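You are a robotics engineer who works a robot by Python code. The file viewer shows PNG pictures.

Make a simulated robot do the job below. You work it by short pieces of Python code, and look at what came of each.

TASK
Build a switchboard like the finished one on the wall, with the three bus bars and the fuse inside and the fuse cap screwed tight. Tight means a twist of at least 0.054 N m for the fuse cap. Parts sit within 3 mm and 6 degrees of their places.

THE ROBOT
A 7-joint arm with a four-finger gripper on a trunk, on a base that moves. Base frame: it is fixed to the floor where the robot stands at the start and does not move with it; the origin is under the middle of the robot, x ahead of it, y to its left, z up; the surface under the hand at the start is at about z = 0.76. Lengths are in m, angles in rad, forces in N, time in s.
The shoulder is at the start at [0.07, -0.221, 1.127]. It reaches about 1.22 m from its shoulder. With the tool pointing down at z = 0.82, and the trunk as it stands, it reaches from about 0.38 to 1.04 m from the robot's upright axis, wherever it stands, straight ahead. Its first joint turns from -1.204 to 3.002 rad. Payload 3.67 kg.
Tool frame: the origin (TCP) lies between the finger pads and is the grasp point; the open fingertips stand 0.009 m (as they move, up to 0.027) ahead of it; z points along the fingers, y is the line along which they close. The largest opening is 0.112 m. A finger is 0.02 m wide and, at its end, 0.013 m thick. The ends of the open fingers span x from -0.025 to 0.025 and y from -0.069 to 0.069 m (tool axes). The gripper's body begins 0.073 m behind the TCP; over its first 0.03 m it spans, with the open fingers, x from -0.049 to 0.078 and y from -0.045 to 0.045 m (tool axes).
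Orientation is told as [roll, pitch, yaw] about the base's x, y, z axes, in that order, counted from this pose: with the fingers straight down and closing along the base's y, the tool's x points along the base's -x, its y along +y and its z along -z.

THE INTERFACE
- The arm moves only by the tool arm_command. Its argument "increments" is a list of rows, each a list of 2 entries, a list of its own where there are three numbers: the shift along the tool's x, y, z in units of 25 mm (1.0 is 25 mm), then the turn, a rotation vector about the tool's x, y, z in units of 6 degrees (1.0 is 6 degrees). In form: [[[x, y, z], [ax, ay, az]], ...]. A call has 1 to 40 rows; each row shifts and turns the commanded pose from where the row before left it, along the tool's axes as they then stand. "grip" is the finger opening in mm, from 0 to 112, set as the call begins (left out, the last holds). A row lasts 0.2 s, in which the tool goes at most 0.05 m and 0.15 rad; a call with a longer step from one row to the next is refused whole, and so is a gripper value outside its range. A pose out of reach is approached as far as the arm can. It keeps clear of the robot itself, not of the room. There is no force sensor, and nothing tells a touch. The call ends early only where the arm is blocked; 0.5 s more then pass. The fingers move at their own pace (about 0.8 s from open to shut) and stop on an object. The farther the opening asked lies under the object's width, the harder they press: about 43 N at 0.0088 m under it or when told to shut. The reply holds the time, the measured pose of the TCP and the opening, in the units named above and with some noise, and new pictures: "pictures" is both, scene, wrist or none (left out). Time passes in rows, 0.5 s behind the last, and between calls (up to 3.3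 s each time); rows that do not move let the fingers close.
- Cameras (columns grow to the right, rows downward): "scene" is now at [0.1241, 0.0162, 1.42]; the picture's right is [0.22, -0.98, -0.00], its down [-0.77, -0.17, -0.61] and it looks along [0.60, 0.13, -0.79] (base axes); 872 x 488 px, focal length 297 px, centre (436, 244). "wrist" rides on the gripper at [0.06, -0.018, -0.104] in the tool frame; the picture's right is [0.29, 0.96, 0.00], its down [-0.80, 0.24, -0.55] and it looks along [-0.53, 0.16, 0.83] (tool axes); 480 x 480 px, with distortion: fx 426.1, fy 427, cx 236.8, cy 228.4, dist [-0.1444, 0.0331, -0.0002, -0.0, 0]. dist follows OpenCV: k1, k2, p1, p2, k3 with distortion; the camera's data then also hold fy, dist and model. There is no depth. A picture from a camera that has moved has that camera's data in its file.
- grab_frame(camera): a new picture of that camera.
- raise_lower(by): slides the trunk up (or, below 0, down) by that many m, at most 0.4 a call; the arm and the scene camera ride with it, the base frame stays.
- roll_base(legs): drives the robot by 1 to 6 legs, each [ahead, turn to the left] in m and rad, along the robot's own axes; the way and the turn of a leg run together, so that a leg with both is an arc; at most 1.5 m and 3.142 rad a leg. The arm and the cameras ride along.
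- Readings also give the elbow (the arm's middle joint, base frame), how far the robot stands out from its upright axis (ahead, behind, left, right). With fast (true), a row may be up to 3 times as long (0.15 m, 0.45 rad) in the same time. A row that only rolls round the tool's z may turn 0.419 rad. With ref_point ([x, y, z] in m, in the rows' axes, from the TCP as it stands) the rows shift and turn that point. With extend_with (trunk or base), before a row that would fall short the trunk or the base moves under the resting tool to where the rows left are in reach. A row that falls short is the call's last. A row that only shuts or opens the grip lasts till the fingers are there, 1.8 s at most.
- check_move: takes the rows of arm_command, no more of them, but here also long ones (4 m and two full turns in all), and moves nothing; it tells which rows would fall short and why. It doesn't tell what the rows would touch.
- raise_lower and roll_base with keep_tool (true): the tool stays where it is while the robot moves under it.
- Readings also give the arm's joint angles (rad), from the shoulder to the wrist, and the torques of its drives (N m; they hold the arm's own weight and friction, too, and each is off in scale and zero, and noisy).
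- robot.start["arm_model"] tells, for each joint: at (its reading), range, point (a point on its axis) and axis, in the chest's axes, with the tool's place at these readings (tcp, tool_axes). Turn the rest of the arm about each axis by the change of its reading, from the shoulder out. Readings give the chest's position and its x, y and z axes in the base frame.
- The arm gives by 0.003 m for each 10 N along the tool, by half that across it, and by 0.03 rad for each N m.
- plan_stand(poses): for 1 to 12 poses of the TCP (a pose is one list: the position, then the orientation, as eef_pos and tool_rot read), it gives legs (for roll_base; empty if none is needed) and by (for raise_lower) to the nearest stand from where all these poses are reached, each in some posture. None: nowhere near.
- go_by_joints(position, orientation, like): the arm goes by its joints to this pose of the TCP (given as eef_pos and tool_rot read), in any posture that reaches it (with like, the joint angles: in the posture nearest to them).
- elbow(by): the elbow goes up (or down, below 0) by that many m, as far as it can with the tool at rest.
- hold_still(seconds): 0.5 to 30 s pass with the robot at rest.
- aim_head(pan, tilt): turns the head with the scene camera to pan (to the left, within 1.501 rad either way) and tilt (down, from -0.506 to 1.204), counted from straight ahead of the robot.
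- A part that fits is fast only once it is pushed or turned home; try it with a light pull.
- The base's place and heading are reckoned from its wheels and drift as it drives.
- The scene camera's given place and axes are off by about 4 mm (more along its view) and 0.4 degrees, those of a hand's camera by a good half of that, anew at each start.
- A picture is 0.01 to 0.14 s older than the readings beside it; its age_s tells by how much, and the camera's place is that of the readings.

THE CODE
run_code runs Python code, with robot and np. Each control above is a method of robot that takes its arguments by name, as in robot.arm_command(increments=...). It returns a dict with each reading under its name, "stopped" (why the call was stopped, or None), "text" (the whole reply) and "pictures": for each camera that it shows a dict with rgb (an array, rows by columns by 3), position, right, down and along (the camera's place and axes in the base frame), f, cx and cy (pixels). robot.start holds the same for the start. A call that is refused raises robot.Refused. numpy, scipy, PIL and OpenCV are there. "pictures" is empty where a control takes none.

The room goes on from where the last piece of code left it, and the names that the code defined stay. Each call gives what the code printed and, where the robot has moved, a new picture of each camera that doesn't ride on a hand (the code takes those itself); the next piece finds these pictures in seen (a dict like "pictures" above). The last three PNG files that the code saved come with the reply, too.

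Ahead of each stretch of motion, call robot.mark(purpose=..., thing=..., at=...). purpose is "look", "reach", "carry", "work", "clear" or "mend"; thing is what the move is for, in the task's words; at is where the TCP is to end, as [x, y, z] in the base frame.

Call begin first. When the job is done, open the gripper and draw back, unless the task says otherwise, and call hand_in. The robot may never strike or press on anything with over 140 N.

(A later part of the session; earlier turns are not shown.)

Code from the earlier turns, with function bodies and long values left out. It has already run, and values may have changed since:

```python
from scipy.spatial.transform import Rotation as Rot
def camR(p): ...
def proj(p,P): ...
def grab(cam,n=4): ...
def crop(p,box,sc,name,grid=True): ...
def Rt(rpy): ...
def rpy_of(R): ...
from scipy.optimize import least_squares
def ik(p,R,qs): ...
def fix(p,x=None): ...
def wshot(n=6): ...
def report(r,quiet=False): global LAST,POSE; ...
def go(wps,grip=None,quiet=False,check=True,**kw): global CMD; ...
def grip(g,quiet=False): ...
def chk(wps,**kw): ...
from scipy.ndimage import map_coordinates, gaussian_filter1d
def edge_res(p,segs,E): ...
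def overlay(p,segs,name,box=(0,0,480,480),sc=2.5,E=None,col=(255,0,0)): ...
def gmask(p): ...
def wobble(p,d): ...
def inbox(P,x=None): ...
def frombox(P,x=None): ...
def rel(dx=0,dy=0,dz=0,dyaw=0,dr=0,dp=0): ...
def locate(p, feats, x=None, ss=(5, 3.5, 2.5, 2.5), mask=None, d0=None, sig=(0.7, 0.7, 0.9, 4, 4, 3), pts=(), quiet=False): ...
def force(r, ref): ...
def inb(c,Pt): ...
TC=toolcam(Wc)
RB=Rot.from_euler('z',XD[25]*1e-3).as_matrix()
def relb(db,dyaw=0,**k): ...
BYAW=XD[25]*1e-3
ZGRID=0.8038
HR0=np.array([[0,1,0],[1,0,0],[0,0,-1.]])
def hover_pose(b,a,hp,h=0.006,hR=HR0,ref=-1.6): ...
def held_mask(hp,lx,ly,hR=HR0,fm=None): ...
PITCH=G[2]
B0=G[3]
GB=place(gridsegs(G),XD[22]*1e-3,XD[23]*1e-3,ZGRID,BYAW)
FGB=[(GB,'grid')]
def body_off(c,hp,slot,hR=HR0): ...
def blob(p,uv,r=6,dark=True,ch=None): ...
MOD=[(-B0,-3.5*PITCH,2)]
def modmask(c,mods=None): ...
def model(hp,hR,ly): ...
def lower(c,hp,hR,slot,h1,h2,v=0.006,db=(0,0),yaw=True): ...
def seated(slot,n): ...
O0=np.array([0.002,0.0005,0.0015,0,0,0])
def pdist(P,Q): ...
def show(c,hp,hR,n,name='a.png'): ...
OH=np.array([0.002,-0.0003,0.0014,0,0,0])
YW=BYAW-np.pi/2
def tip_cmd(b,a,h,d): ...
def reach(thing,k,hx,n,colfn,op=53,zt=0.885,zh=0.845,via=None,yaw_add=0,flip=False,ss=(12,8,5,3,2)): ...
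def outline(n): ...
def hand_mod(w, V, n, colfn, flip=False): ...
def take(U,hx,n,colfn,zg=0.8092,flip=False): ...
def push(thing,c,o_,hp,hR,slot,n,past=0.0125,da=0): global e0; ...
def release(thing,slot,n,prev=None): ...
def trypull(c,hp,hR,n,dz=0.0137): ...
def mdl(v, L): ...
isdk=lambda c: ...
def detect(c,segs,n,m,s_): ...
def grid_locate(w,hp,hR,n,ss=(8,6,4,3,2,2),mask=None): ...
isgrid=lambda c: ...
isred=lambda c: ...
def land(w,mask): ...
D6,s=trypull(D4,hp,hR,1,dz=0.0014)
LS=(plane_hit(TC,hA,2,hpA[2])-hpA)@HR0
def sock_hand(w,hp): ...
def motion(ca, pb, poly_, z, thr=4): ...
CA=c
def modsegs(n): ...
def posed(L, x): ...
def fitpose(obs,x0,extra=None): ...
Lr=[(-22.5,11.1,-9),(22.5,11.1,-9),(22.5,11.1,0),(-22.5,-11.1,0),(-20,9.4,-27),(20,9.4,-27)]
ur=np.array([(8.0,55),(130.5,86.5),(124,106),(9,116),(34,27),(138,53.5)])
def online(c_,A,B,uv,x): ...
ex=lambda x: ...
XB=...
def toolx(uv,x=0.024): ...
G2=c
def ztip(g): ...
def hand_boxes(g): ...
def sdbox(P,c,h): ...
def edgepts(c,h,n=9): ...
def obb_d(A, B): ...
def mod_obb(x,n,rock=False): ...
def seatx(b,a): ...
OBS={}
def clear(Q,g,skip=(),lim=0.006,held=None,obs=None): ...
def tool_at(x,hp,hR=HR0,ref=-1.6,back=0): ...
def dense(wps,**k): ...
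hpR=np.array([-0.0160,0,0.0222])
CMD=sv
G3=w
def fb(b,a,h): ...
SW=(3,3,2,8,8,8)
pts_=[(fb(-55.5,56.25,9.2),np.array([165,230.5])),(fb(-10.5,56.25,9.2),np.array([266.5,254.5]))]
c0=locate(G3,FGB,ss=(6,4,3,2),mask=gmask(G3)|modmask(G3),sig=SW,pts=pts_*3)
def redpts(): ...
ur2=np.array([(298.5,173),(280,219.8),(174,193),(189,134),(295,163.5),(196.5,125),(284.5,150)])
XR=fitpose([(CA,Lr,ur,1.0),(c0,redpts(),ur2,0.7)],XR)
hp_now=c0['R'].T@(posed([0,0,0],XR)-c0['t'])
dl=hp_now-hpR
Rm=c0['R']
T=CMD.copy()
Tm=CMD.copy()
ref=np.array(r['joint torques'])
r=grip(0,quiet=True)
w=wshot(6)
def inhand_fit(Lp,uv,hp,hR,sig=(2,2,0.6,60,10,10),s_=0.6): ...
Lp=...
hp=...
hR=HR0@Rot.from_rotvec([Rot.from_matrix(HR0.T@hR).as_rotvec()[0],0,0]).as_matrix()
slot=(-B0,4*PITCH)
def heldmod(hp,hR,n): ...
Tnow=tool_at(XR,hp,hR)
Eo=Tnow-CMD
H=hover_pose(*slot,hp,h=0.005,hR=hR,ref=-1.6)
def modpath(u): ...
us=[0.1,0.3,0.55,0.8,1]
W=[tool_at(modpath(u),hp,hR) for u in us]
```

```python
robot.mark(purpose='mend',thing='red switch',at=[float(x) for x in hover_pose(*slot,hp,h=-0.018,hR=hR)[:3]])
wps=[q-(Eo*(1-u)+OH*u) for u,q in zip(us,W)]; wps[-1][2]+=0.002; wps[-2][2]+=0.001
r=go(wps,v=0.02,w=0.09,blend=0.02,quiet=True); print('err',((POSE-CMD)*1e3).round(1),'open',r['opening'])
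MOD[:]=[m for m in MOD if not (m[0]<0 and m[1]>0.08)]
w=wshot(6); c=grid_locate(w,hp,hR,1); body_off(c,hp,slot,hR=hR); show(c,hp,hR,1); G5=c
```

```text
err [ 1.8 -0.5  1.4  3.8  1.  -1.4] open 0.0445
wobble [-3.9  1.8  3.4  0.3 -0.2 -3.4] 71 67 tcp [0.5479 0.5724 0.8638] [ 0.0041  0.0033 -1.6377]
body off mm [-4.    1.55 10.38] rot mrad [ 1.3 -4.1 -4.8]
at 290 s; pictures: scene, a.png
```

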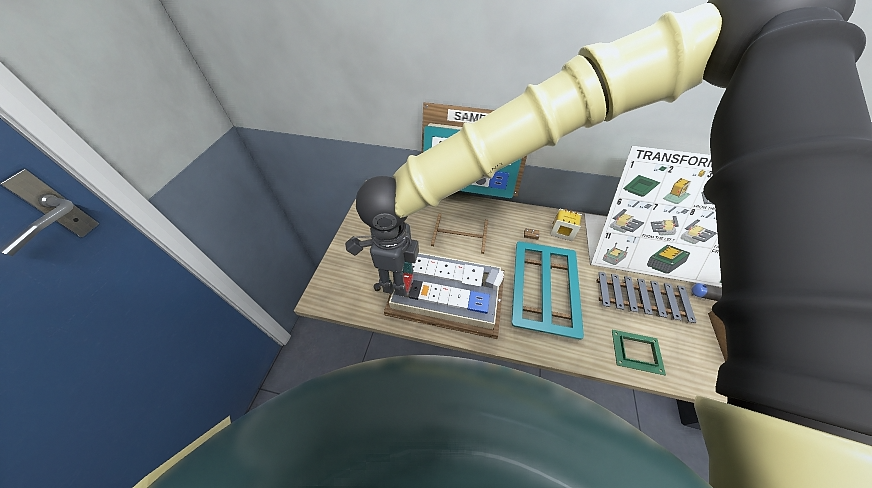

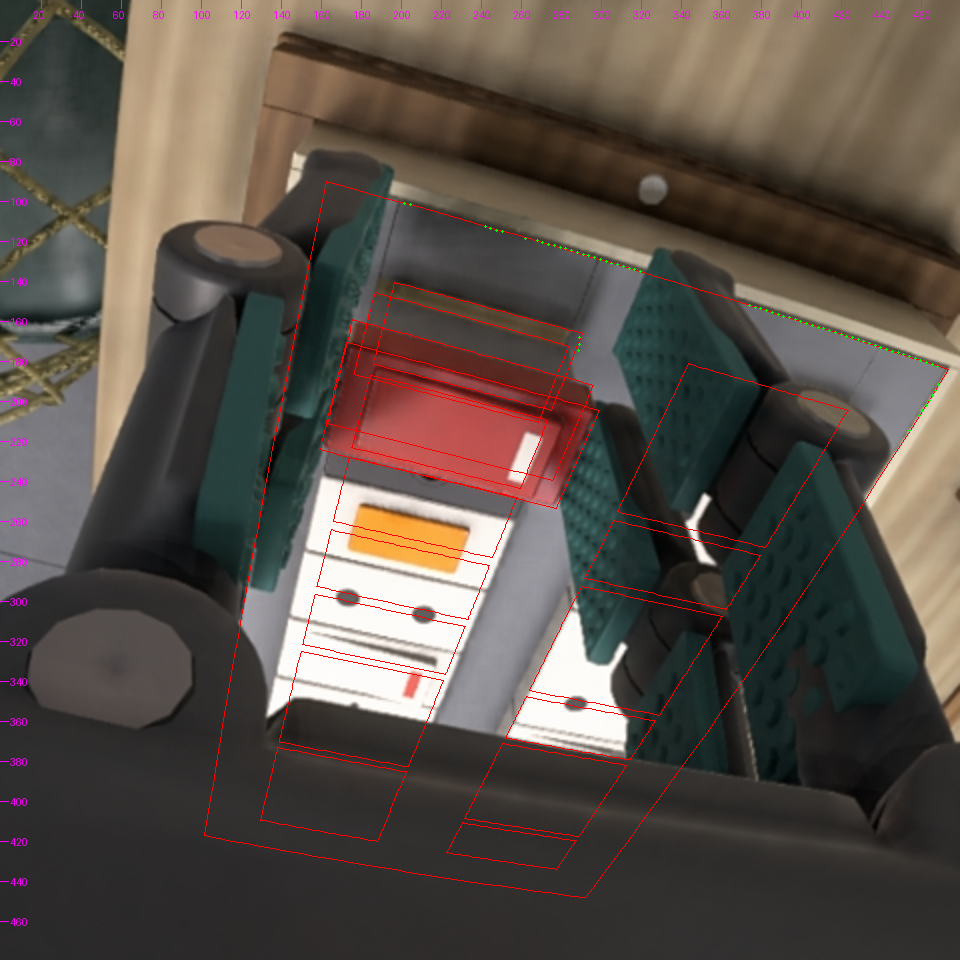

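```python
def line_pts(p,segs,s=3.0,sp=3.0,mask=None,thr=3,trim=3):
    img=p['rgb'].astype(float).mean(2); out=[]; ts=np.arange(-s-2,s+2.01,0.25); Rc=camR(p)
    for k,(A_,B_) in enumerate(segs):
        cc=(np.array([A_,B_])-p['position'])@Rc
        if cc[:,2].min()<0.02 or (np.hypot(cc[:,0],cc[:,1])/cc[:,2]).max()>0.95: continue
        a,b=proj(p,[A_,B_]); L=np.linalg.norm(b-a)
        for l in np.arange(trim,L-trim,sp):
            u=l/L; X=A_+u*(B_-A_); x,x2=proj(p,[X,X+(B_-A_)*1e-3]); t=(x2-x)/np.linalg.norm(x2-x); n=np.array([t[1],-t[0]])
            if x.min()<s+4 or x.max()>475-s: continue
            if mask is not None and mask[int(round(x[1])),int(round(x[0]))]: continue
            pr=np.mean([map_coordinates(img,[(x+ts[:,None]*n+o_*t)[:,1],(x+ts[:,None]*n+o_*t)[:,0]],order=1) for o_ in(-1.5,-.5,.5,1.5)],0)
            g=np.minimum(pr[:-16],pr[16:])-pr[8:-8]; g=gaussian_filter1d(g,1.5); i=int(np.argmax(g))
            if g[i]<thr or i in(0,len(g)-1): continue
            out.append((k,u,*(x+ts[8+i]*n),*n))
    return np.array(out).reshape(-1,6)
SLOT=np.abs(inbox(GB.reshape(-1,3))); print(np.unique(SLOT[:,0].round(4)),np.unique(SLOT[:,1].round(4)))
def seamsegs(mods):
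    S=[[fb(b,s_*100.3,0),fb(b,s_*116,0)] for b in(-53.5,-12.5,12.5,53.5) for s_ in(-1,1)]
    for b,a,n in mods:
        for b2,a2,n2 in mods:
            if abs(b-b2)<1e-3 and abs((a2-a)-(n+n2)*PITCH/2)<1e-3: S.append([fb(b*1e3-21,(a+n*PITCH/2)*1e3,9.0),fb(b*1e3+21,(a+n*PITCH/2)*1e3,9.0)])
    return np.array(S)
def locate2(w,mask,mods,d0=None,sig=(2,2,1,3,3,6),ss=(6,4,3,2,2),gm=None,quiet=False):
    p=fix(w); d=np.zeros(6) if d0 is None else np.array(d0,float); SS=seamsegs(mods); mg=mask|modmask(p,mods) if gm is None else gm
    # long edges of the white faces on the side away from the camera's foot
    for s_ in ss:
        c=wobble(p,d); E1=detect(c,GB,'grid',mg,s_); E2=line_pts(c,SS,s_,mask=mask)
        def f(d):
            c=wobble(p,d); return np.r_[edge_res(c,GB,E1)/1.2,edge_res(c,SS,E2)/1.2,d/sig]
        d=least_squares(f,d,loss='soft_l1').x
    c=wobble(p,d); c['E']=[np.r_[E1,E2]]; c['d']=d; r1,r2=edge_res(c,GB,E1),edge_res(c,SS,E2); c['score']=(abs(r1)<.6).sum()+(abs(r2)<.6).sum()
    if not quiet: print('wobble',d.round(1),len(r1),(abs(r1)<.6).sum(),len(r2),(abs(r2)<.6).sum(),{int(k):round(float(np.median(r2[E2[:,0]==k])),1) for k in np.unique(E2[:,0])},'tcp box',(inbox(c['t'])*1e3).round(1),rpy_of(c['R']))
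    return c
MOD[:]=[m for m in MOD if not (m[0]>0 and abs(m[1]+0.05625)<0.002)]
m=held_mask(hp,0.045,PITCH,hR=hR)
for d0 in [(0,0,0,0,0,0),(-2,1,0,0,0,0),(-3,1.5,2,0,0,0)]: c=locate2(G5,m,MOD,d0=d0); body_off(c,hp,slot,hR=hR)
overlay(c,np.concatenate([GB,seamsegs(MOD)]),'a.png',E=c['E'][0],box=(120,60,480,400),sc=3.3)
for nm,p_ in [('G2',G2),('CA',CA),('D6',D6)]: print(nm,p_['d'].round(1)); locate2(p_,gmask(p_),MOD,d0=p_['d'])
```

```text
[0.0124 0.0536 0.0713] [0.0099 0.0126 0.0324 0.0351 0.0549 0.0576 0.0774 0.0801 0.0999 0.1166]
wobble [-0.3 -1.4 -0.3  5.6  0.9  1.6] 52 40 130 114 {1: 0.2, 3: -0.2, 7: -0.9, 9: -0.0, 11: 0.0, 14: 0.3, 15: -0.5} tcp box [-33.7 105.2 860.1] [ 0.0026  0.0085 -1.6327]
body off mm [-0.54 -0.05  6.63] rot mrad [ 6.6 -2.6  0.2]
wobble [-0.4 -1.5 -0.3  5.7  0.7  1.7] 51 39 130 114 {1: 0.0, 3: -0.2, 7: -0.7, 9: 0.0, 11: -0.0, 14: 0.2, 15: -0.5} tcp box [-33.7 105.2 860.1] [ 0.0028  0.0086 -1.6327]
body off mm [-0.54 -0.05  6.64] rot mrad [ 6.7 -2.8  0.3]
wobble [-0.4 -1.4 -0.3  5.7  0.7  1.7] 51 39 130 114 {1: 0.0, 3: -0.2, 7: -0.8, 9: 0.0, 11: 0.0, 14: 0.2, 15: -0.5} tcp box [-33.7 105.2 860.1] [ 0.0028  0.0086 -1.6327]
body off mm [-0.54 -0.05  6.64] rot mrad [ 6.7 -2.8  0.3]
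G2 [ 0.9  0.1  0.1 -0.6 -0.4  2.6]
wobble [ 0.3 -1.5  0.5  6.4 -1.8  5.8] 162 116 123 121 {3: 0.1, 5: 0.0, 10: 0.0, 11: 0.2, 12: 0.0, 14: 0.5, 15: 0.2} tcp box [ 33.1  83.  835.7] [ 0.0016  0.0068 -1.628 ]
CA [ 0.3 -1.6  0.3  0.5  0.3 -6.6]
wobble [ 1.  -2.5 -0.2  4.   1.9 -2.5] 77 62 130 130 {1: 0.1, 3: 0.0, 5: 0.1, 9: 0.1, 11: -0.0, 12: 0.1, 13: -0.1, 14: 0.1, 15: -0.1} tcp box [ 32.9  81.6 866.5] [-0.0003  0.0045 -1.6391]
Traceback (most recent call last):
  File "code206", line 38, in <module>
    for nm,p_ in [('G2',G2),('CA',CA),('D6',D6)]: print(nm,p_['d'].round(1)); locate2(p_,gmask(p_),MOD,d0=p_['d'])
                                                           ~~^^^^^
KeyError: 'd'
at 290 s; pictures: a.png
```

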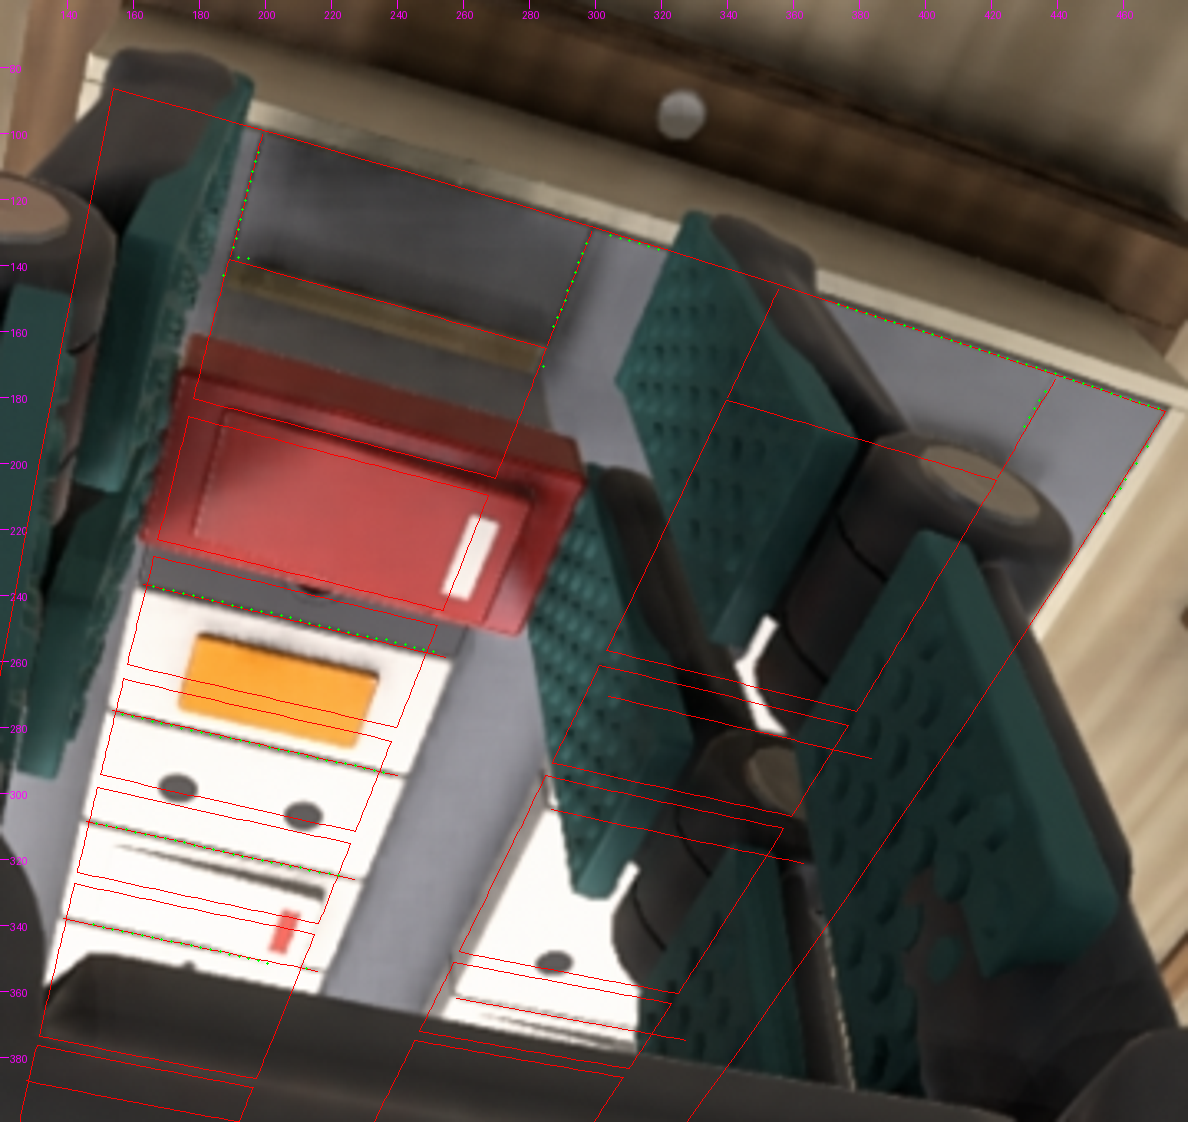

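```python
def glocate(w,hp,hR,n,d0=None,mods=None,mask=None):
    m=held_mask(hp,0.045,n*PITCH,hR=hR) if mask is None else mask
    cs=[locate2(w,m,MOD if mods is None else mods,d0=d_,quiet=True) for d_ in ([d0] if d0 is not None else [])+[(0,0,0,0,0,0),(1.2,0,0,0,0,0),(-1.2,0,0,0,0,0),(0,1.2,0,0,0,0),(0,-1.2,0,0,0,0)]]
    c=max(cs,key=lambda c:c['score']-0.5*((c['d']/(2,2,1,3,3,6))**2).sum()); print('wobble',c['d'].round(1),c['score'],len(c['E'][0]),'tcp box',(inbox(c['t'])*1e3).round(1),rpy_of(c['R'])); return c
ref=np.array(LAST['joint torques']); e0=POSE-CMD
r=lower(c,hp,hR,slot,0.004,-0.011,v=0.006,db=(0,0.0002)); F=force(r,ref); print('derr',((POSE-CMD-e0)*1e3).round(1),'F',F)
w=wshot(6); c=glocate(w,hp,hR,1); o_,rv=body_off(c,hp,slot,hR=hR); show(c,hp,hR,1)
```

```text
derr [-0.3  0.4  1.1 -2.3 -0.  -2. ] F [ 1.67  1.14 -1.32 -0.22  0.35  0.01]
wobble [ 0.6 -1.8 -1.1  5.9  1.9 -2.4] 152 175 tcp box [-32.8 105.5 842.7] [-0.0008  0.0087 -1.6388]
body off mm [  0.09   0.28 -10.77] rot mrad [ 6.7  0.8 -5.8]
at 291 s; pictures: scene, a.png
```

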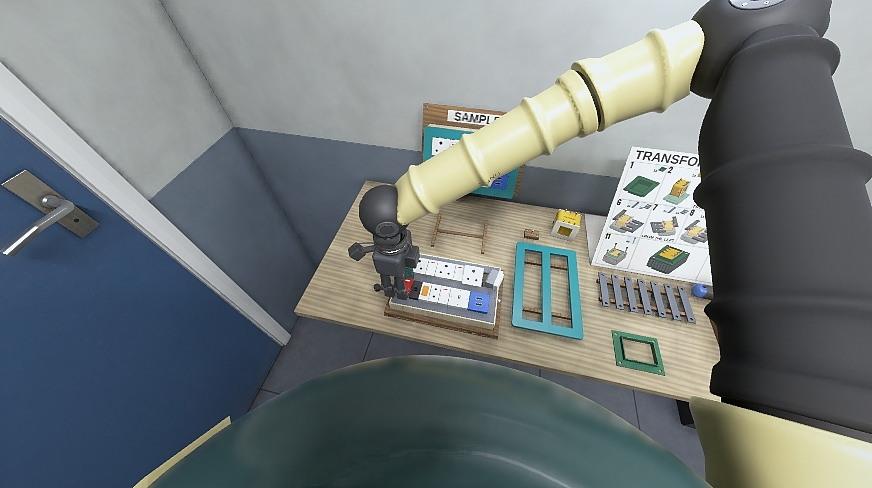

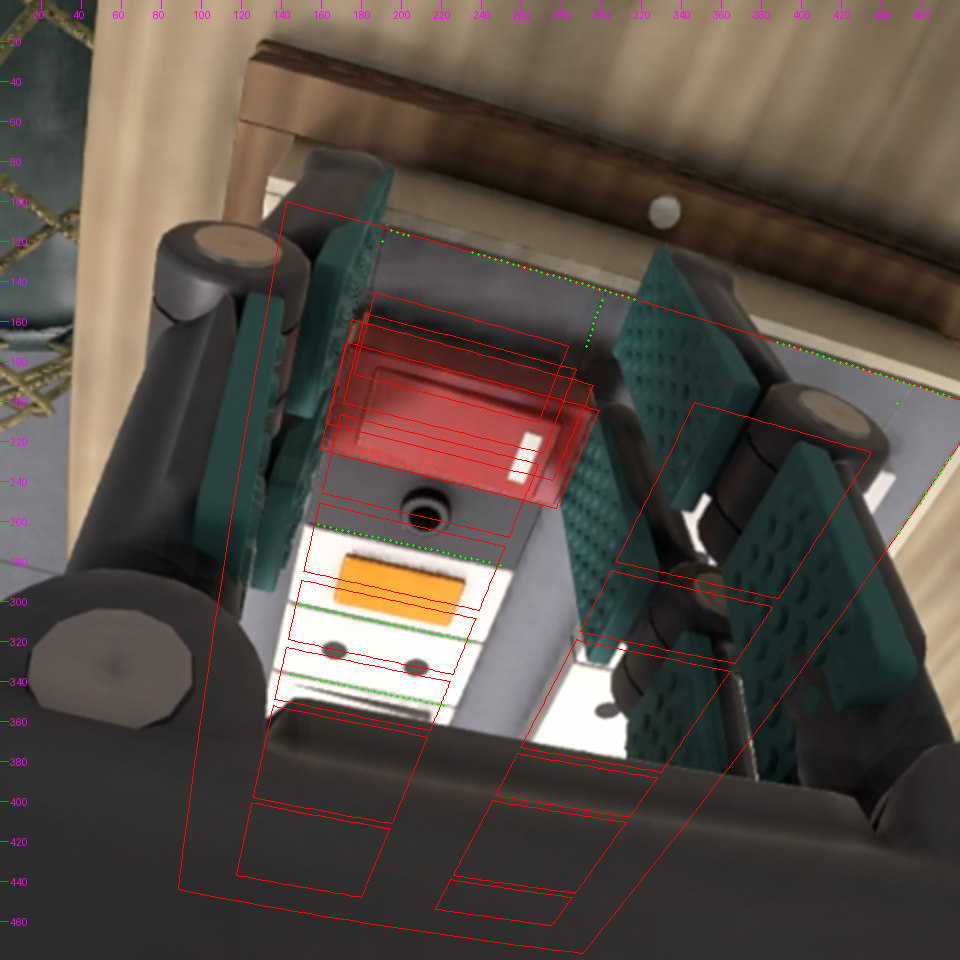

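```python
robot.mark(purpose='work',thing='red switch',at=[float(x) for x in hover_pose(*slot,hp,h=-0.0178,hR=hR)[:3]])
e0=POSE-CMD; rem=0.0178+o_[2]
r=go(relb([0,0,-rem-0.0115]),v=0.009,quiet=True); F=force(r,ref); print('derr',((POSE-CMD-e0)*1e3).round(1),'F',F,POSE)
w=wshot(6); c=glocate(w,hp,hR,1); o_,rv=body_off(c,hp,slot,hR=hR); print('tips',round((inb(c,[0,0,0.0288])[2]-ZGRID)*1e3,2)); overlay(c,np.concatenate([GB,seated(slot,1)]),'a.png',sc=2); G6=c
```

```text
derr [ 1.2 -0.2 10.8  2.  -7.2  0.4] F [ 4.41 -5.08 31.35 -0.3   0.36  0.01] [ 0.5532  0.571   0.8361  0.0036 -0.0043 -1.636 ]
wobble [-0.7 -1.3 -0.7  5.3  1.8 -2.5] 121 143 tcp box [-32.9 105.8 835.5] [ 0.0017  0.0002 -1.6386]
body off mm [  0.1    0.1  -17.83] rot mrad [-1.8 -1.7 -5.6]
tips 2.92
at 292 s; pictures: scene, a.png
```

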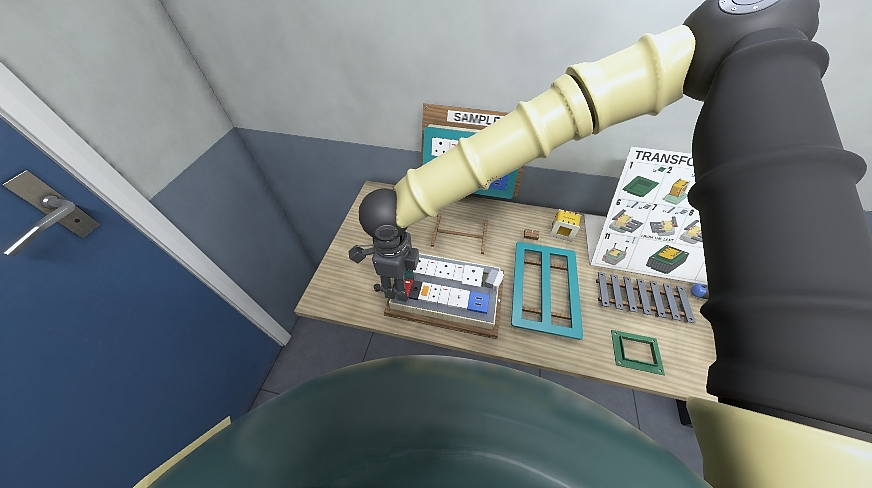

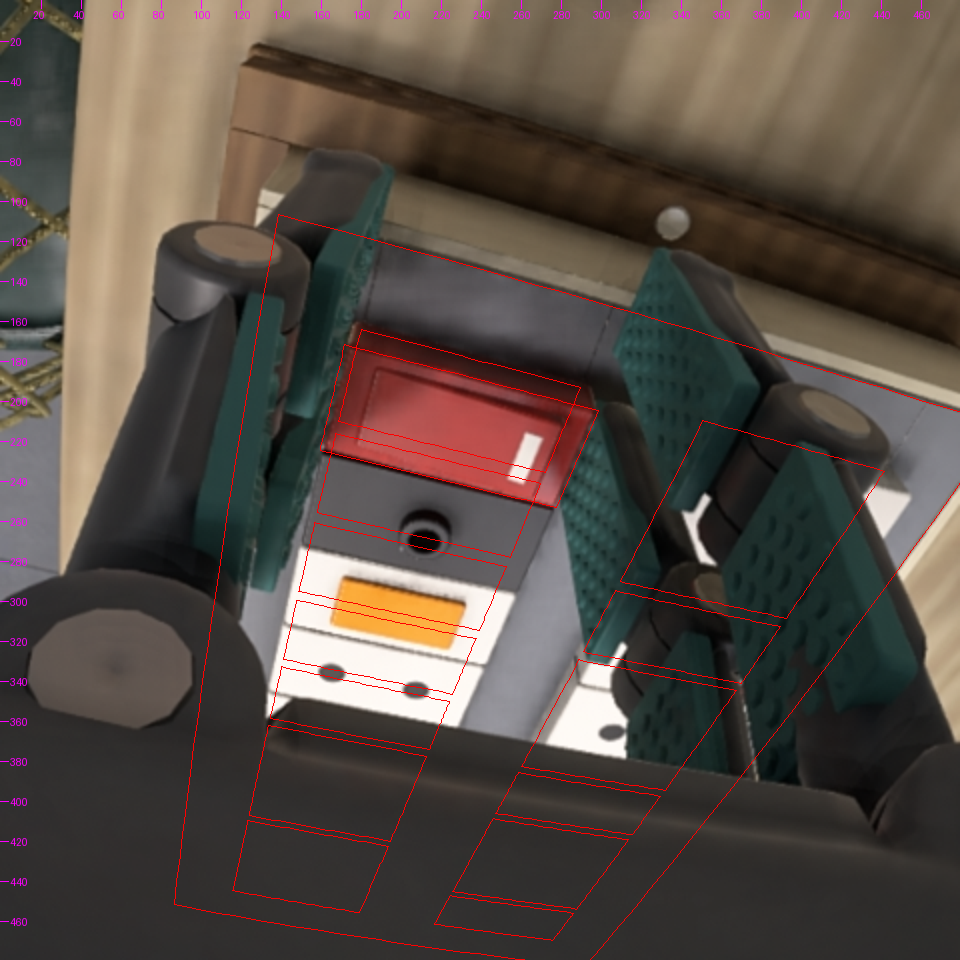

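```python
robot.mark(purpose='clear',thing='red switch',at=[float(x) for x in POSE[:3]+[0,0,0.012]])
r=go(rel(dz=0.0100),v=0.009,quiet=True); r=grip(52,quiet=True)
MOD.append((slot[0],slot[1],1)); OBS['red']=mod_obb(seatx(*slot),1,True)
def tippose(b,a,h,pitch,px,g=0.0365,yaw=YW):
    R=Rt([0,pitch,yaw]); return np.r_[fb(b,a,h)-R@[px,0,ztip(g)],0,pitch,yaw]
TP=tippose(-33,63.5,9.2,0.105,-0.025); print(TP,clear(TP,0.0365,lim=0.004))
o=np.array([0.0018,0.0,0.0015,0,0,0])
r=go(rel(dz=0.0125),v=0.009,quiet=True); print(POSE)
robot.mark(purpose='mend',thing='fuse holder',at=[float(x) for x in TP[:3]])
r=go(TP-o+[0,0,0.004,0,0,0],grip=36.5,v=0.012,w=0.05,quiet=True); print(POSE-CMD,r['opening'])
w=wshot(6); c=glocate(w,hp,hR,1,mask=gmask(w)); print((inb(c,[-0.025,0,0.0294])-[0,0,ZGRID])*1e3); overlay(c,np.concatenate([GB,seated((-B0,3*PITCH),1)]),'a.png',sc=2)
```

```text
[ 0.5507  0.5505  0.8449  0.      0.105  -1.633 ] {'holder': (np.float64(-0.0), ('f', 1, -1), 0), 'red': (np.float64(1.6), ('f', -1, -1), 0)}
[ 0.5516  0.5721  0.8466  0.0037  0.0037 -1.6345]
[ 0.0007  0.0021  0.0021  0.003   0.0039 -0.0047] 0.0367
wobble [-0.5 -4.5 -1.2  6.2 -1.8 -2. ] 129 132 tcp box [-34.2  84.2 848.4] [ 0.0043  0.1152 -1.6396]
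[-34.1741  62.7245  12.5309]
at 295 s; pictures: scene, a.png
```

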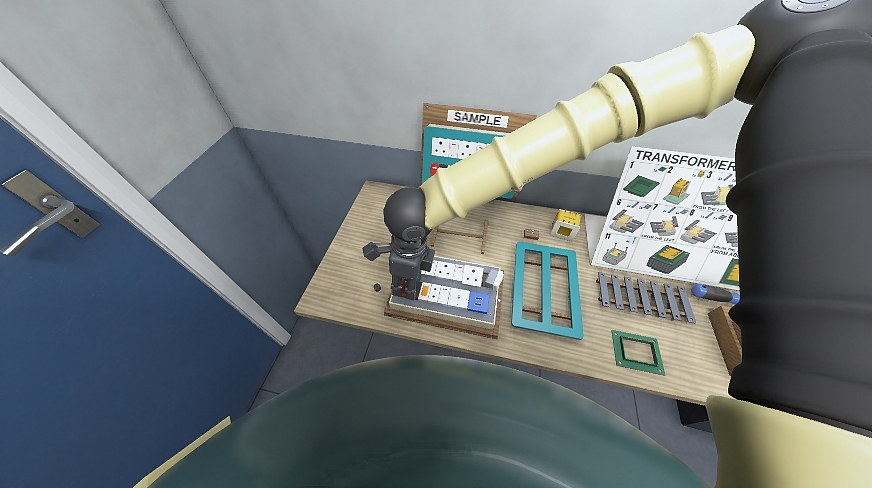

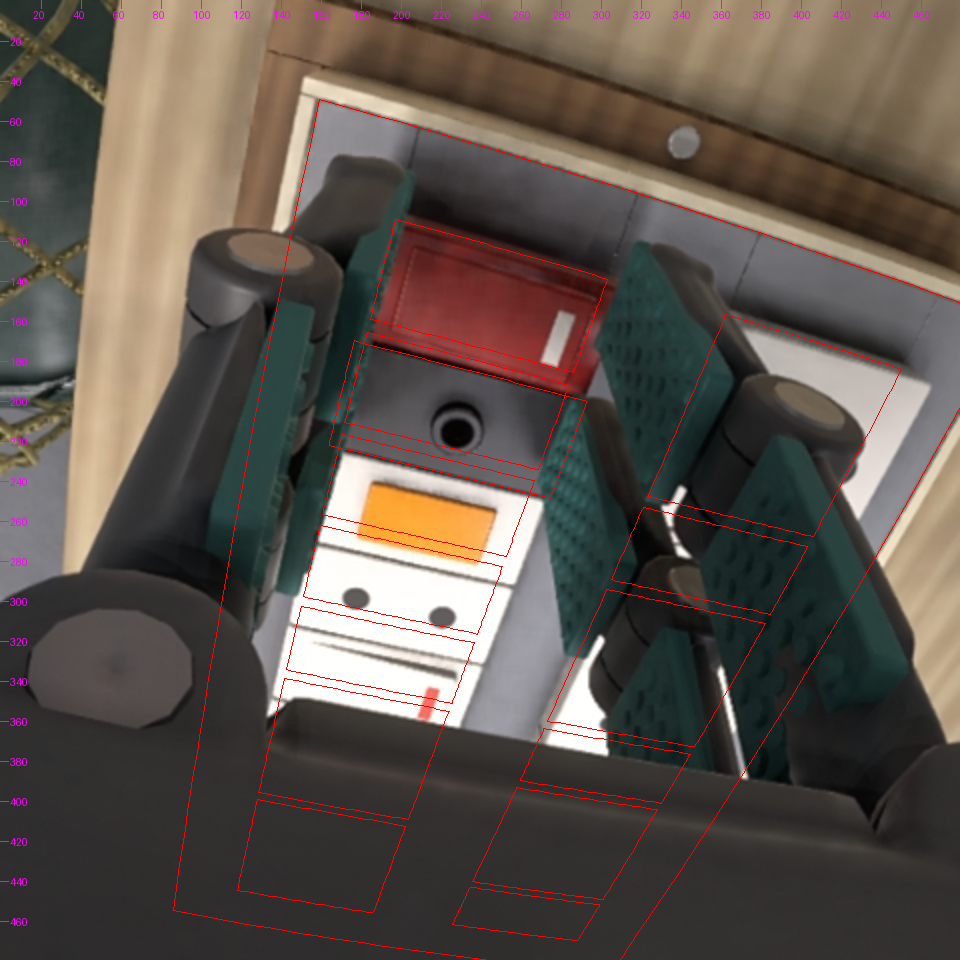

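```python
ref=np.array(LAST['joint torques']); e0=POSE-CMD
r=go([relb([0.0009,0,-0.003]),relb([0.0009,0,-0.0140])],v=0.009,blend=0.001,quiet=True); print('derr',((POSE-CMD-e0)*1e3).round(1),'F',force(r,ref),POSE,r['opening'])
w=wshot(4); c=glocate(w,hp,hR,1,mask=gmask(w),d0=c['d']); print((inb(c,[-0.025,0,0.0294])-[0,0,ZGRID])*1e3,(inb(c,[0.005,0,0.0294])-[0,0,ZGRID])*1e3)
robot.mark(purpose='clear',thing='fuse holder',at=[float(x) for x in POSE[:3]+[0,0,0.006]])
r=go(rel(dz=0.017),v=0.009,quiet=True); print(POSE)
w=wshot(6); G7=glocate(w,hp,hR,1,mask=gmask(w),d0=c['d']); overlay(G7,np.concatenate([seated((b,a),n) for b,a,n in MOD]),'a.png',sc=2)
S6=grab('scene',8); crop(S6,(450,250,515,305),18,'b.png')
```

```text
derr [ 1.  -0.8  9.9  3.6 -9.5  2.1] F [-0.7  -1.18 26.5  -0.32 -0.    0.01] [ 0.5514  0.5517  0.8454  0.0066  0.0993 -1.6356] 0.0373
wobble [-1.1 -2.7 -1.3  5.8  0.3 -3.8] 138 140 tcp box [-33.3  85.  844.2] [ 0.0059  0.1051 -1.6394]
[-33.2837  63.2242   8.5548] [-33.0918  93.0581  11.7019]
[ 0.5511  0.551   0.8515  0.003   0.1069 -1.6371]
wobble [-0.4 -2.6 -0.3  5.3 -0.9 -4.2] 124 124 tcp box [-32.7  84.4 851.4] [ 0.0036  0.1123 -1.6412]
at 297 s; pictures: scene, a.png, b.png
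```

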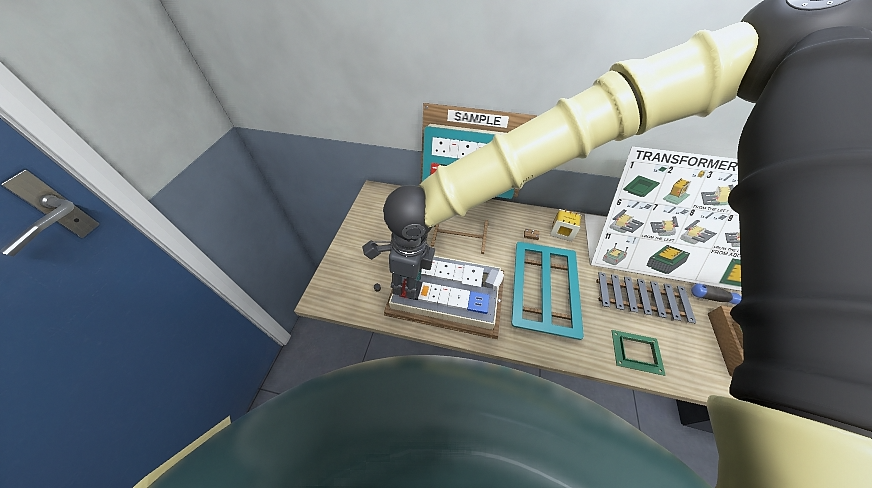

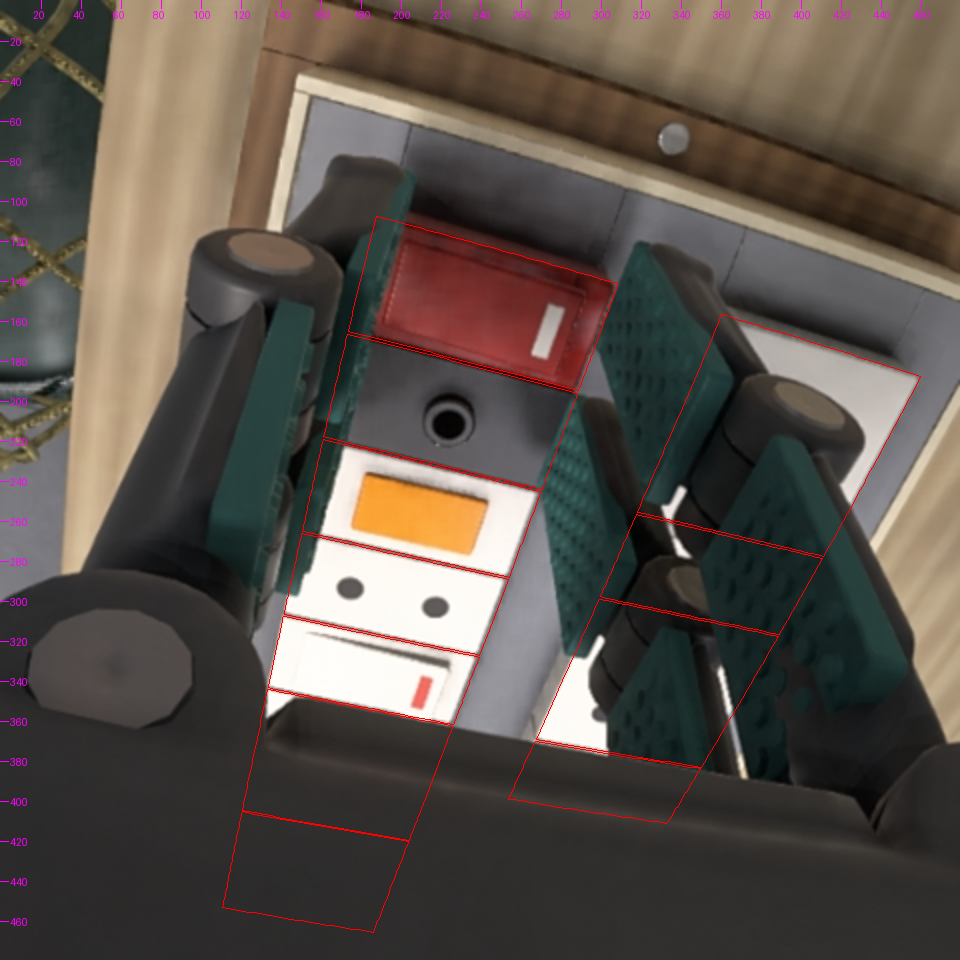

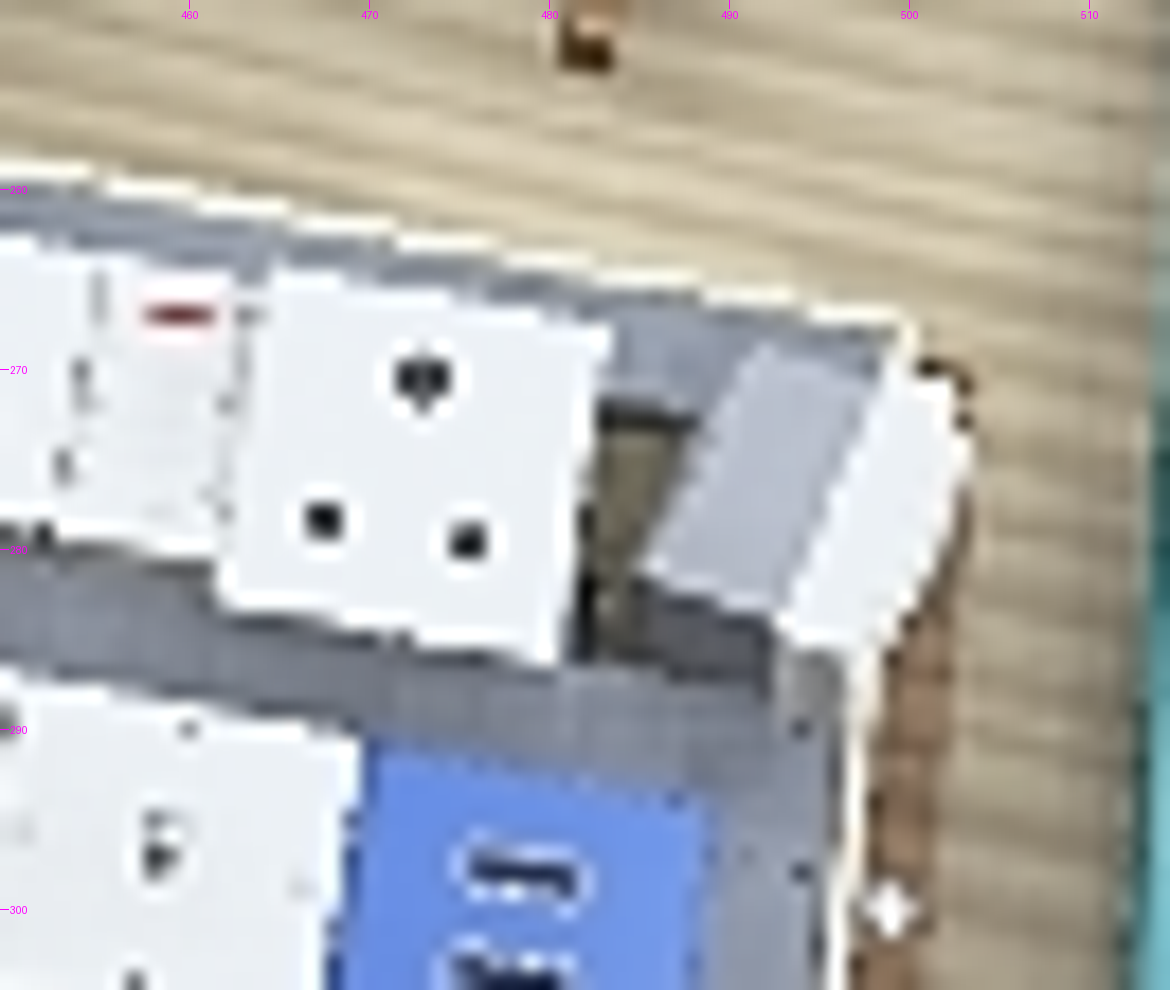

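```python
sc1=dict(S6); sc1['cx']=S6['cx']+1.35+0.3; sc1['cy']=S6['cy']-1.1-0.05
print(proj(sc1,posed(LS,np.array([33,11.25,9.2,0,0,0.]))), [blob(S6,u,3).round(2) for u in [(440.3,271.7),(448,273.1),(445.8,265.5)]])
Hc=np.array([blob(S6,u,3) for u in [(467.5,278.4),(475.6,279.7),(473.0,270.4)]]); print(Hc)
L2=[(20,9.4,-27),(-20,9.4,-27),(-22.5,11.1,-9),(-22.5,11.1,0),(22.5,11.1,0),(-20,-9.4,-27),(-22.5,-11.1,-9)]
u2=np.array([(765,342),(640,570),(775,640),(850,655),(970,385),(640,660),(772,715)])/18+[449.5,249.5]
X2=fitpose([(sc1,L2,u2,0.6)],[33,-120,11,1.57,0,0],lambda x:np.array([(inbox(posed([0,-0.0111,-0.009],x))[2]-ZGRID)*1e3/0.5,(Rot.from_rotvec(x[3:]).as_matrix()[2,0])*200]))
print(Rot.from_rotvec(X2[3:]).as_euler('xyz',degrees=True))
print((inbox(posed(modsegs(1)[:,0],X2))-[0,0,ZGRID]).round(4)[[0,1,2,3,4,5,6,7,16,17,18,19]]*1e3)
ex2=lambda x:np.r_[ex(x),x[5]/0.015,x[3]/0.015,(inbox(posed([-0.0225,0,-0.009],x))[2]-ZGRID)*1e3/0.3]
XB=fitpose([(CA,[(-22.5,22.35,0),(22.5,22.35,-9)],np.array([(130.3,323),(205,355)]),1.0),(sc1,LS*1e3,Hc,0.3)],XB,ex2)
print((inbox(posed(modsegs(2)[:,0],XB))-[0,0,ZGRID]).round(4)[[0,1,2,3,4,5,6,7,16,17,18,19]]*1e3)
overlay(sc1,np.concatenate([posed(modsegs(1),X2),posed(modsegs(2),XB)]),'a.png',box=(450,250,515,305),sc=18,col=(0,200,0))
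print([(j['range']) for j in robot.start['arm_model']['joints']] if 'joints' in robot.start['arm_model'] else robot.start['arm_model'])
```

```text
[[440.0858 271.695 ]
 [447.9318 273.1484]
 [445.6765 265.5303]] [array([440.09, 271.63]), array([447.59, 273.15]), array([445.63, 265.54])]
[[467.5208 278.4792]
 [475.5461 279.5461]
 [473.     270.6617]]
pose [  27.4 -120.7   12. ] [ 83.4 -11.  -12.3] sd [0.8 0.6 0.6 2.9 1.  1.4] res [-0.2 -0.1  0.9  0.4  0.1 -0.8 -0.6  0.1 -0.4  0.2  0.5 -0.6 -0.3  0.8  0.   0. ]
[ 83.9144  -0.0073 -15.073 ]
[[   5.4 -115.9    1. ]
 [  48.8 -127.6    1. ]
 [  49.4 -125.4   23. ]
 [   6.  -113.7   23. ]
 [   7.7 -107.3    0. ]
 [  51.1 -119.     0. ]
 [  51.8 -116.7   22.1]
 [   8.3 -105.    22.1]
 [  14.8  -90.5   -0.2]
 [  53.4 -100.9   -0.2]
 [  54.   -99.    18.5]
 [  15.3  -88.6   18.5]]
pose [ 24.6 -56.1  18.5] [ -0.1 -27.9   1. ] sd [0.3 0.3 0.3 0.8 1.  0.7] res [-0.5 -1.   2.6  1.1  0.2 -0.1  0.6  0.9 -0.1 -0.1  0.2 -0.8  1.3  1.2 -0.2  0.1]
[[  5.1 -78.8   8.1]
 [ 44.9 -78.1  29.2]
 [ 44.2 -33.4  28.9]
 [  4.4 -34.2   7.8]
 [  9.3 -78.8   0.2]
 [ 49.1 -78.1  21.2]
 [ 48.4 -33.4  21. ]
 [  8.6 -34.1  -0.1]
 [ 19.9 -77.1 -14.6]
 [ 55.3 -76.4   4.1]
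 [ 54.6 -35.1   3.9]
 [ 19.3 -35.8 -14.8]]
{'at': [2.11708, 0.13666, 1.42681, 1.92475, 2.06787, 1.34111, -1.45194], 'range': [[-1.15192, 2.96706], [-0.40143, 2.56563], [-2.56563, 2.56563], [0.03491, 2.51327], [-2.86234, 2.86234], [-2.00713, 2.00713], [-3.00197, 3.00197]], 'point': [[0.0698, -0.136, 0.0001], [0.0698, -0.2213, 0.0001], [0.2018, -0.2426, 0.0804], [0.5169, -0.2563, 0.2659], [0.5306, -0.1001, 0.2479], [0.4929, 0.2155, 0.1735], [0.493, 0.2155, 0.1185]], 'axis': [[0.0, -1.0, 0.0001], [0.5196, -0.0001, -0.8544], [0.8464, -0.1362, 0.5148], [-0.4975, 0.1423, 0.8557], [-0.1154, 0.9668, -0.2279], [-0.993, -0.1185, -0.0002], [0.0002, -0.0001, -1.0]], 'slides': [False, False, False, False, False, False, False], 'tcp': [0.493, 0.2155, -0.048], 'tool_axes': [[-1.0, 0.0, -0.0002], [0.0, 1.0, -0.0001], [0.0002, -0.0001, -1.0]]}
at 297 s; pictures: a.png
```

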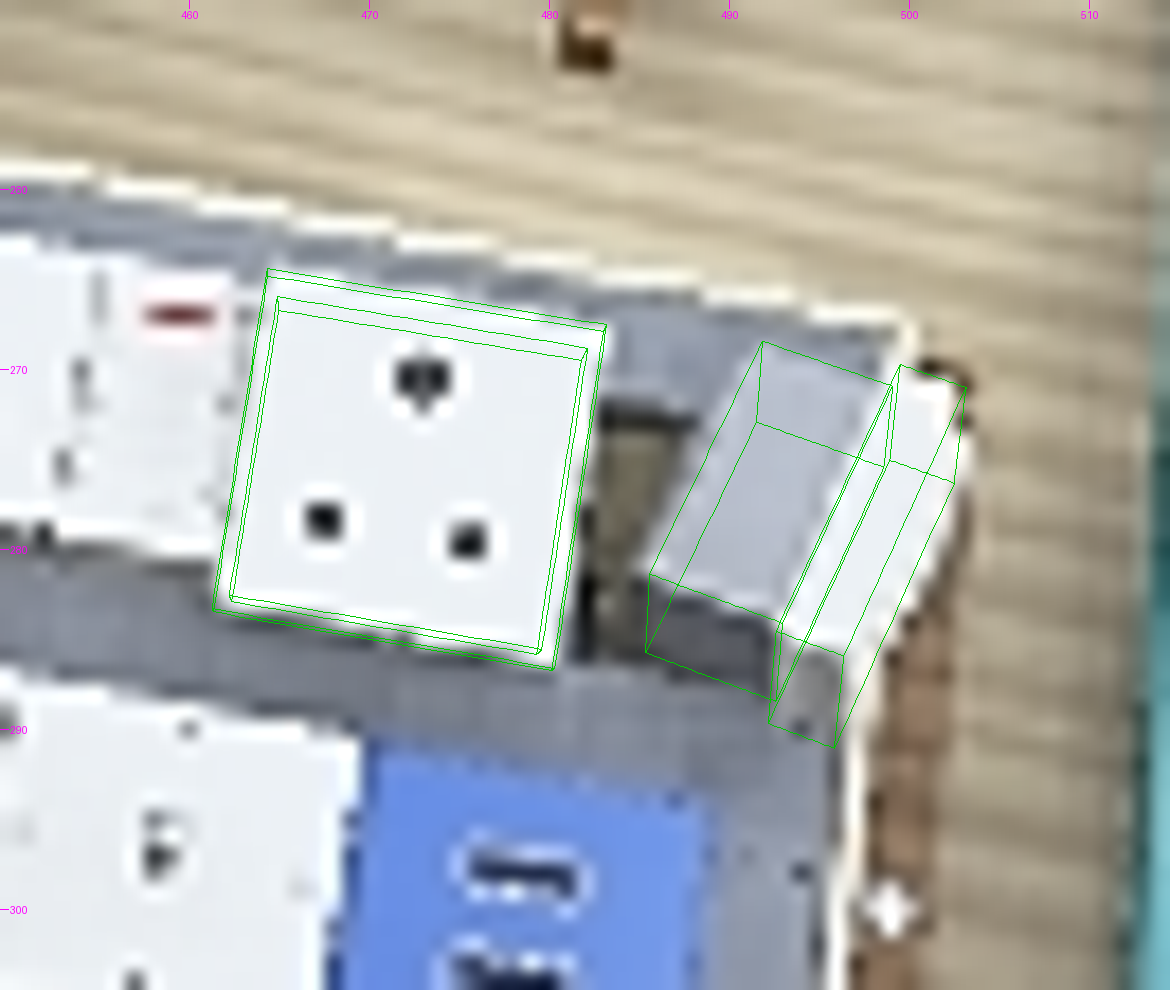

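```python
XB[3]=0; XB[5]=0.008
OBS['sB']=mod_obb(XB,2); OBS['s2']=mod_obb(X2,1,True)
OBS['cover']=[(Rot.from_euler('z',-0.05).as_matrix(),np.array([0.635,0.228,0.7685]),np.array([0.127,0.082,0.009]))]
OBS['sample']=[(Rot.from_euler('z',BYAW).as_matrix(),np.array([0.90,0.44,0.95]),np.array([0.08,0.135,0.095]))]
HB2=np.diag([1.,-1,-1])
for hx in(-0.028,-0.031,-0.035):
  for hz in(0.0222,0.0232):
    q=tool_at(XB,[hx,0,hz],HB2,ref=-3.2); print(hx,hz,q.round(3),clear(q,0.050,skip=('sB',),lim=0.005))
hpB=np.array([-0.034,0,0.0228])
TG=tool_at(XB,hpB,HB2,ref=-3.2); TH=tool_at(XB,hpB,HB2,ref=-3.2,back=0.022)
up=rel(dz=0.03); mid=TH.copy(); mid[2]=0.893
Q=dense([up,mid-O0,TH-O0],blend=0.025); print(len(Q)//3,clear(Q[3:]+O0,0.050,lim=0.012)); Q=chk([up,mid-O0,TH-O0],blend=0.025)
q=np.array(LAST['joint angles'])
for x in Q[1:]: q,e1,e2=ik(x[:3],Rt(x[3:]),q)
print(q,e1,e2)
```

```text
-0.028 0.0222 [ 0.614  0.405  0.855  0.002  0.487 -3.195] {'sw22': (np.float64(2.3), ('f', -1, -1), 0), 's2': (np.float64(-1.3), ('f', 1, -1), 0)}
-0.028 0.0232 [ 0.613  0.405  0.856  0.002  0.487 -3.195] {'sw22': (np.float64(3.2), ('f', -1, -1), 0), 's2': (np.float64(-1.5), ('f', 1, -1), 0)}
-0.031 0.0222 [ 0.616  0.405  0.856  0.002  0.487 -3.195] {'sw22': (np.float64(3.7), ('f', -1, -1), 0), 's2': (np.float64(-0.7), ('f', 1, -1), 0)}
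-0.031 0.0232 [ 0.616  0.405  0.857  0.002  0.487 -3.195] {'sw22': (np.float64(4.6), ('f', -1, -1), 0), 's2': (np.float64(-0.9), ('f', 1, -1), 0)}
-0.035 0.0222 [ 0.62   0.405  0.858  0.002  0.487 -3.195] {'s2': (np.float64(0.0), ('f', 1, -1), 0)}
-0.035 0.0232 [ 0.619  0.405  0.859  0.002  0.487 -3.195] {'s2': (np.float64(0.3), ('f', 1, -1), 0)}
18 {}
17 {'stopped': None, 'text': 'every row is in reach', 'every row is in reach': '', 'pictures': {}}
[ 2.7885 -0.3514  1.5714  0.2575  1.9581  1.3655  0.7737] 0.1478197874527911 0.8058823501311002
at 297 s; pictures: scene
```

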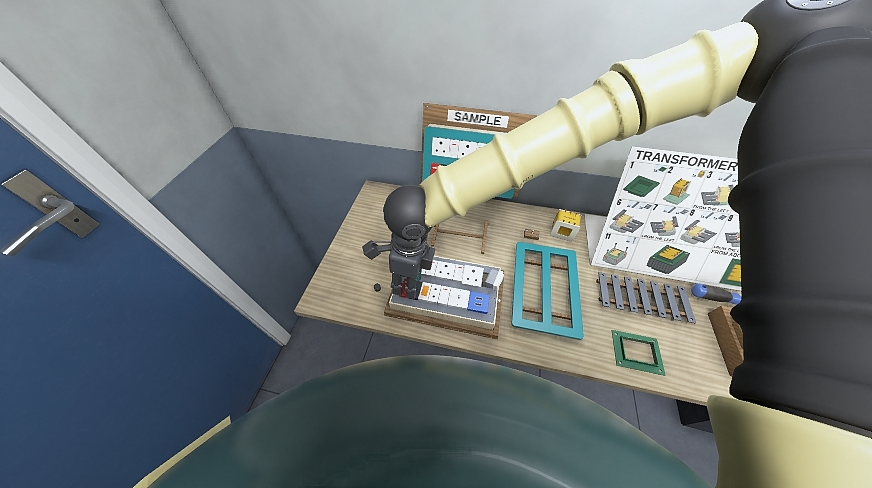

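```python
robot.mark(purpose='mend',thing='socket',at=[float(x) for x in TG[:3]])
r=go([up,mid-O0,TH-O0],blend=0.025,grip=49.5,w=0.148,quiet=True); print('err',((POSE-CMD)*1e3).round(1),r['joint angles'],r['opening'])
w=wshot(8); G8=w
overlay(w,np.concatenate([posed(modsegs(2),XB),posed(modsegs(1),X2),GB]),'a.png',sc=2,col=(0,255,0)); crop(w,(0,0,480,480),2.5,'b.png')
```

```text
err [ 2.4 -0.9  2.8 -3.6  1.7 -4.1] [1.986, 0.382, 1.061, 2.443, 1.1, 1.288, 2.142] 0.0491
at 301 s; pictures: scene, a.png, b.png
```

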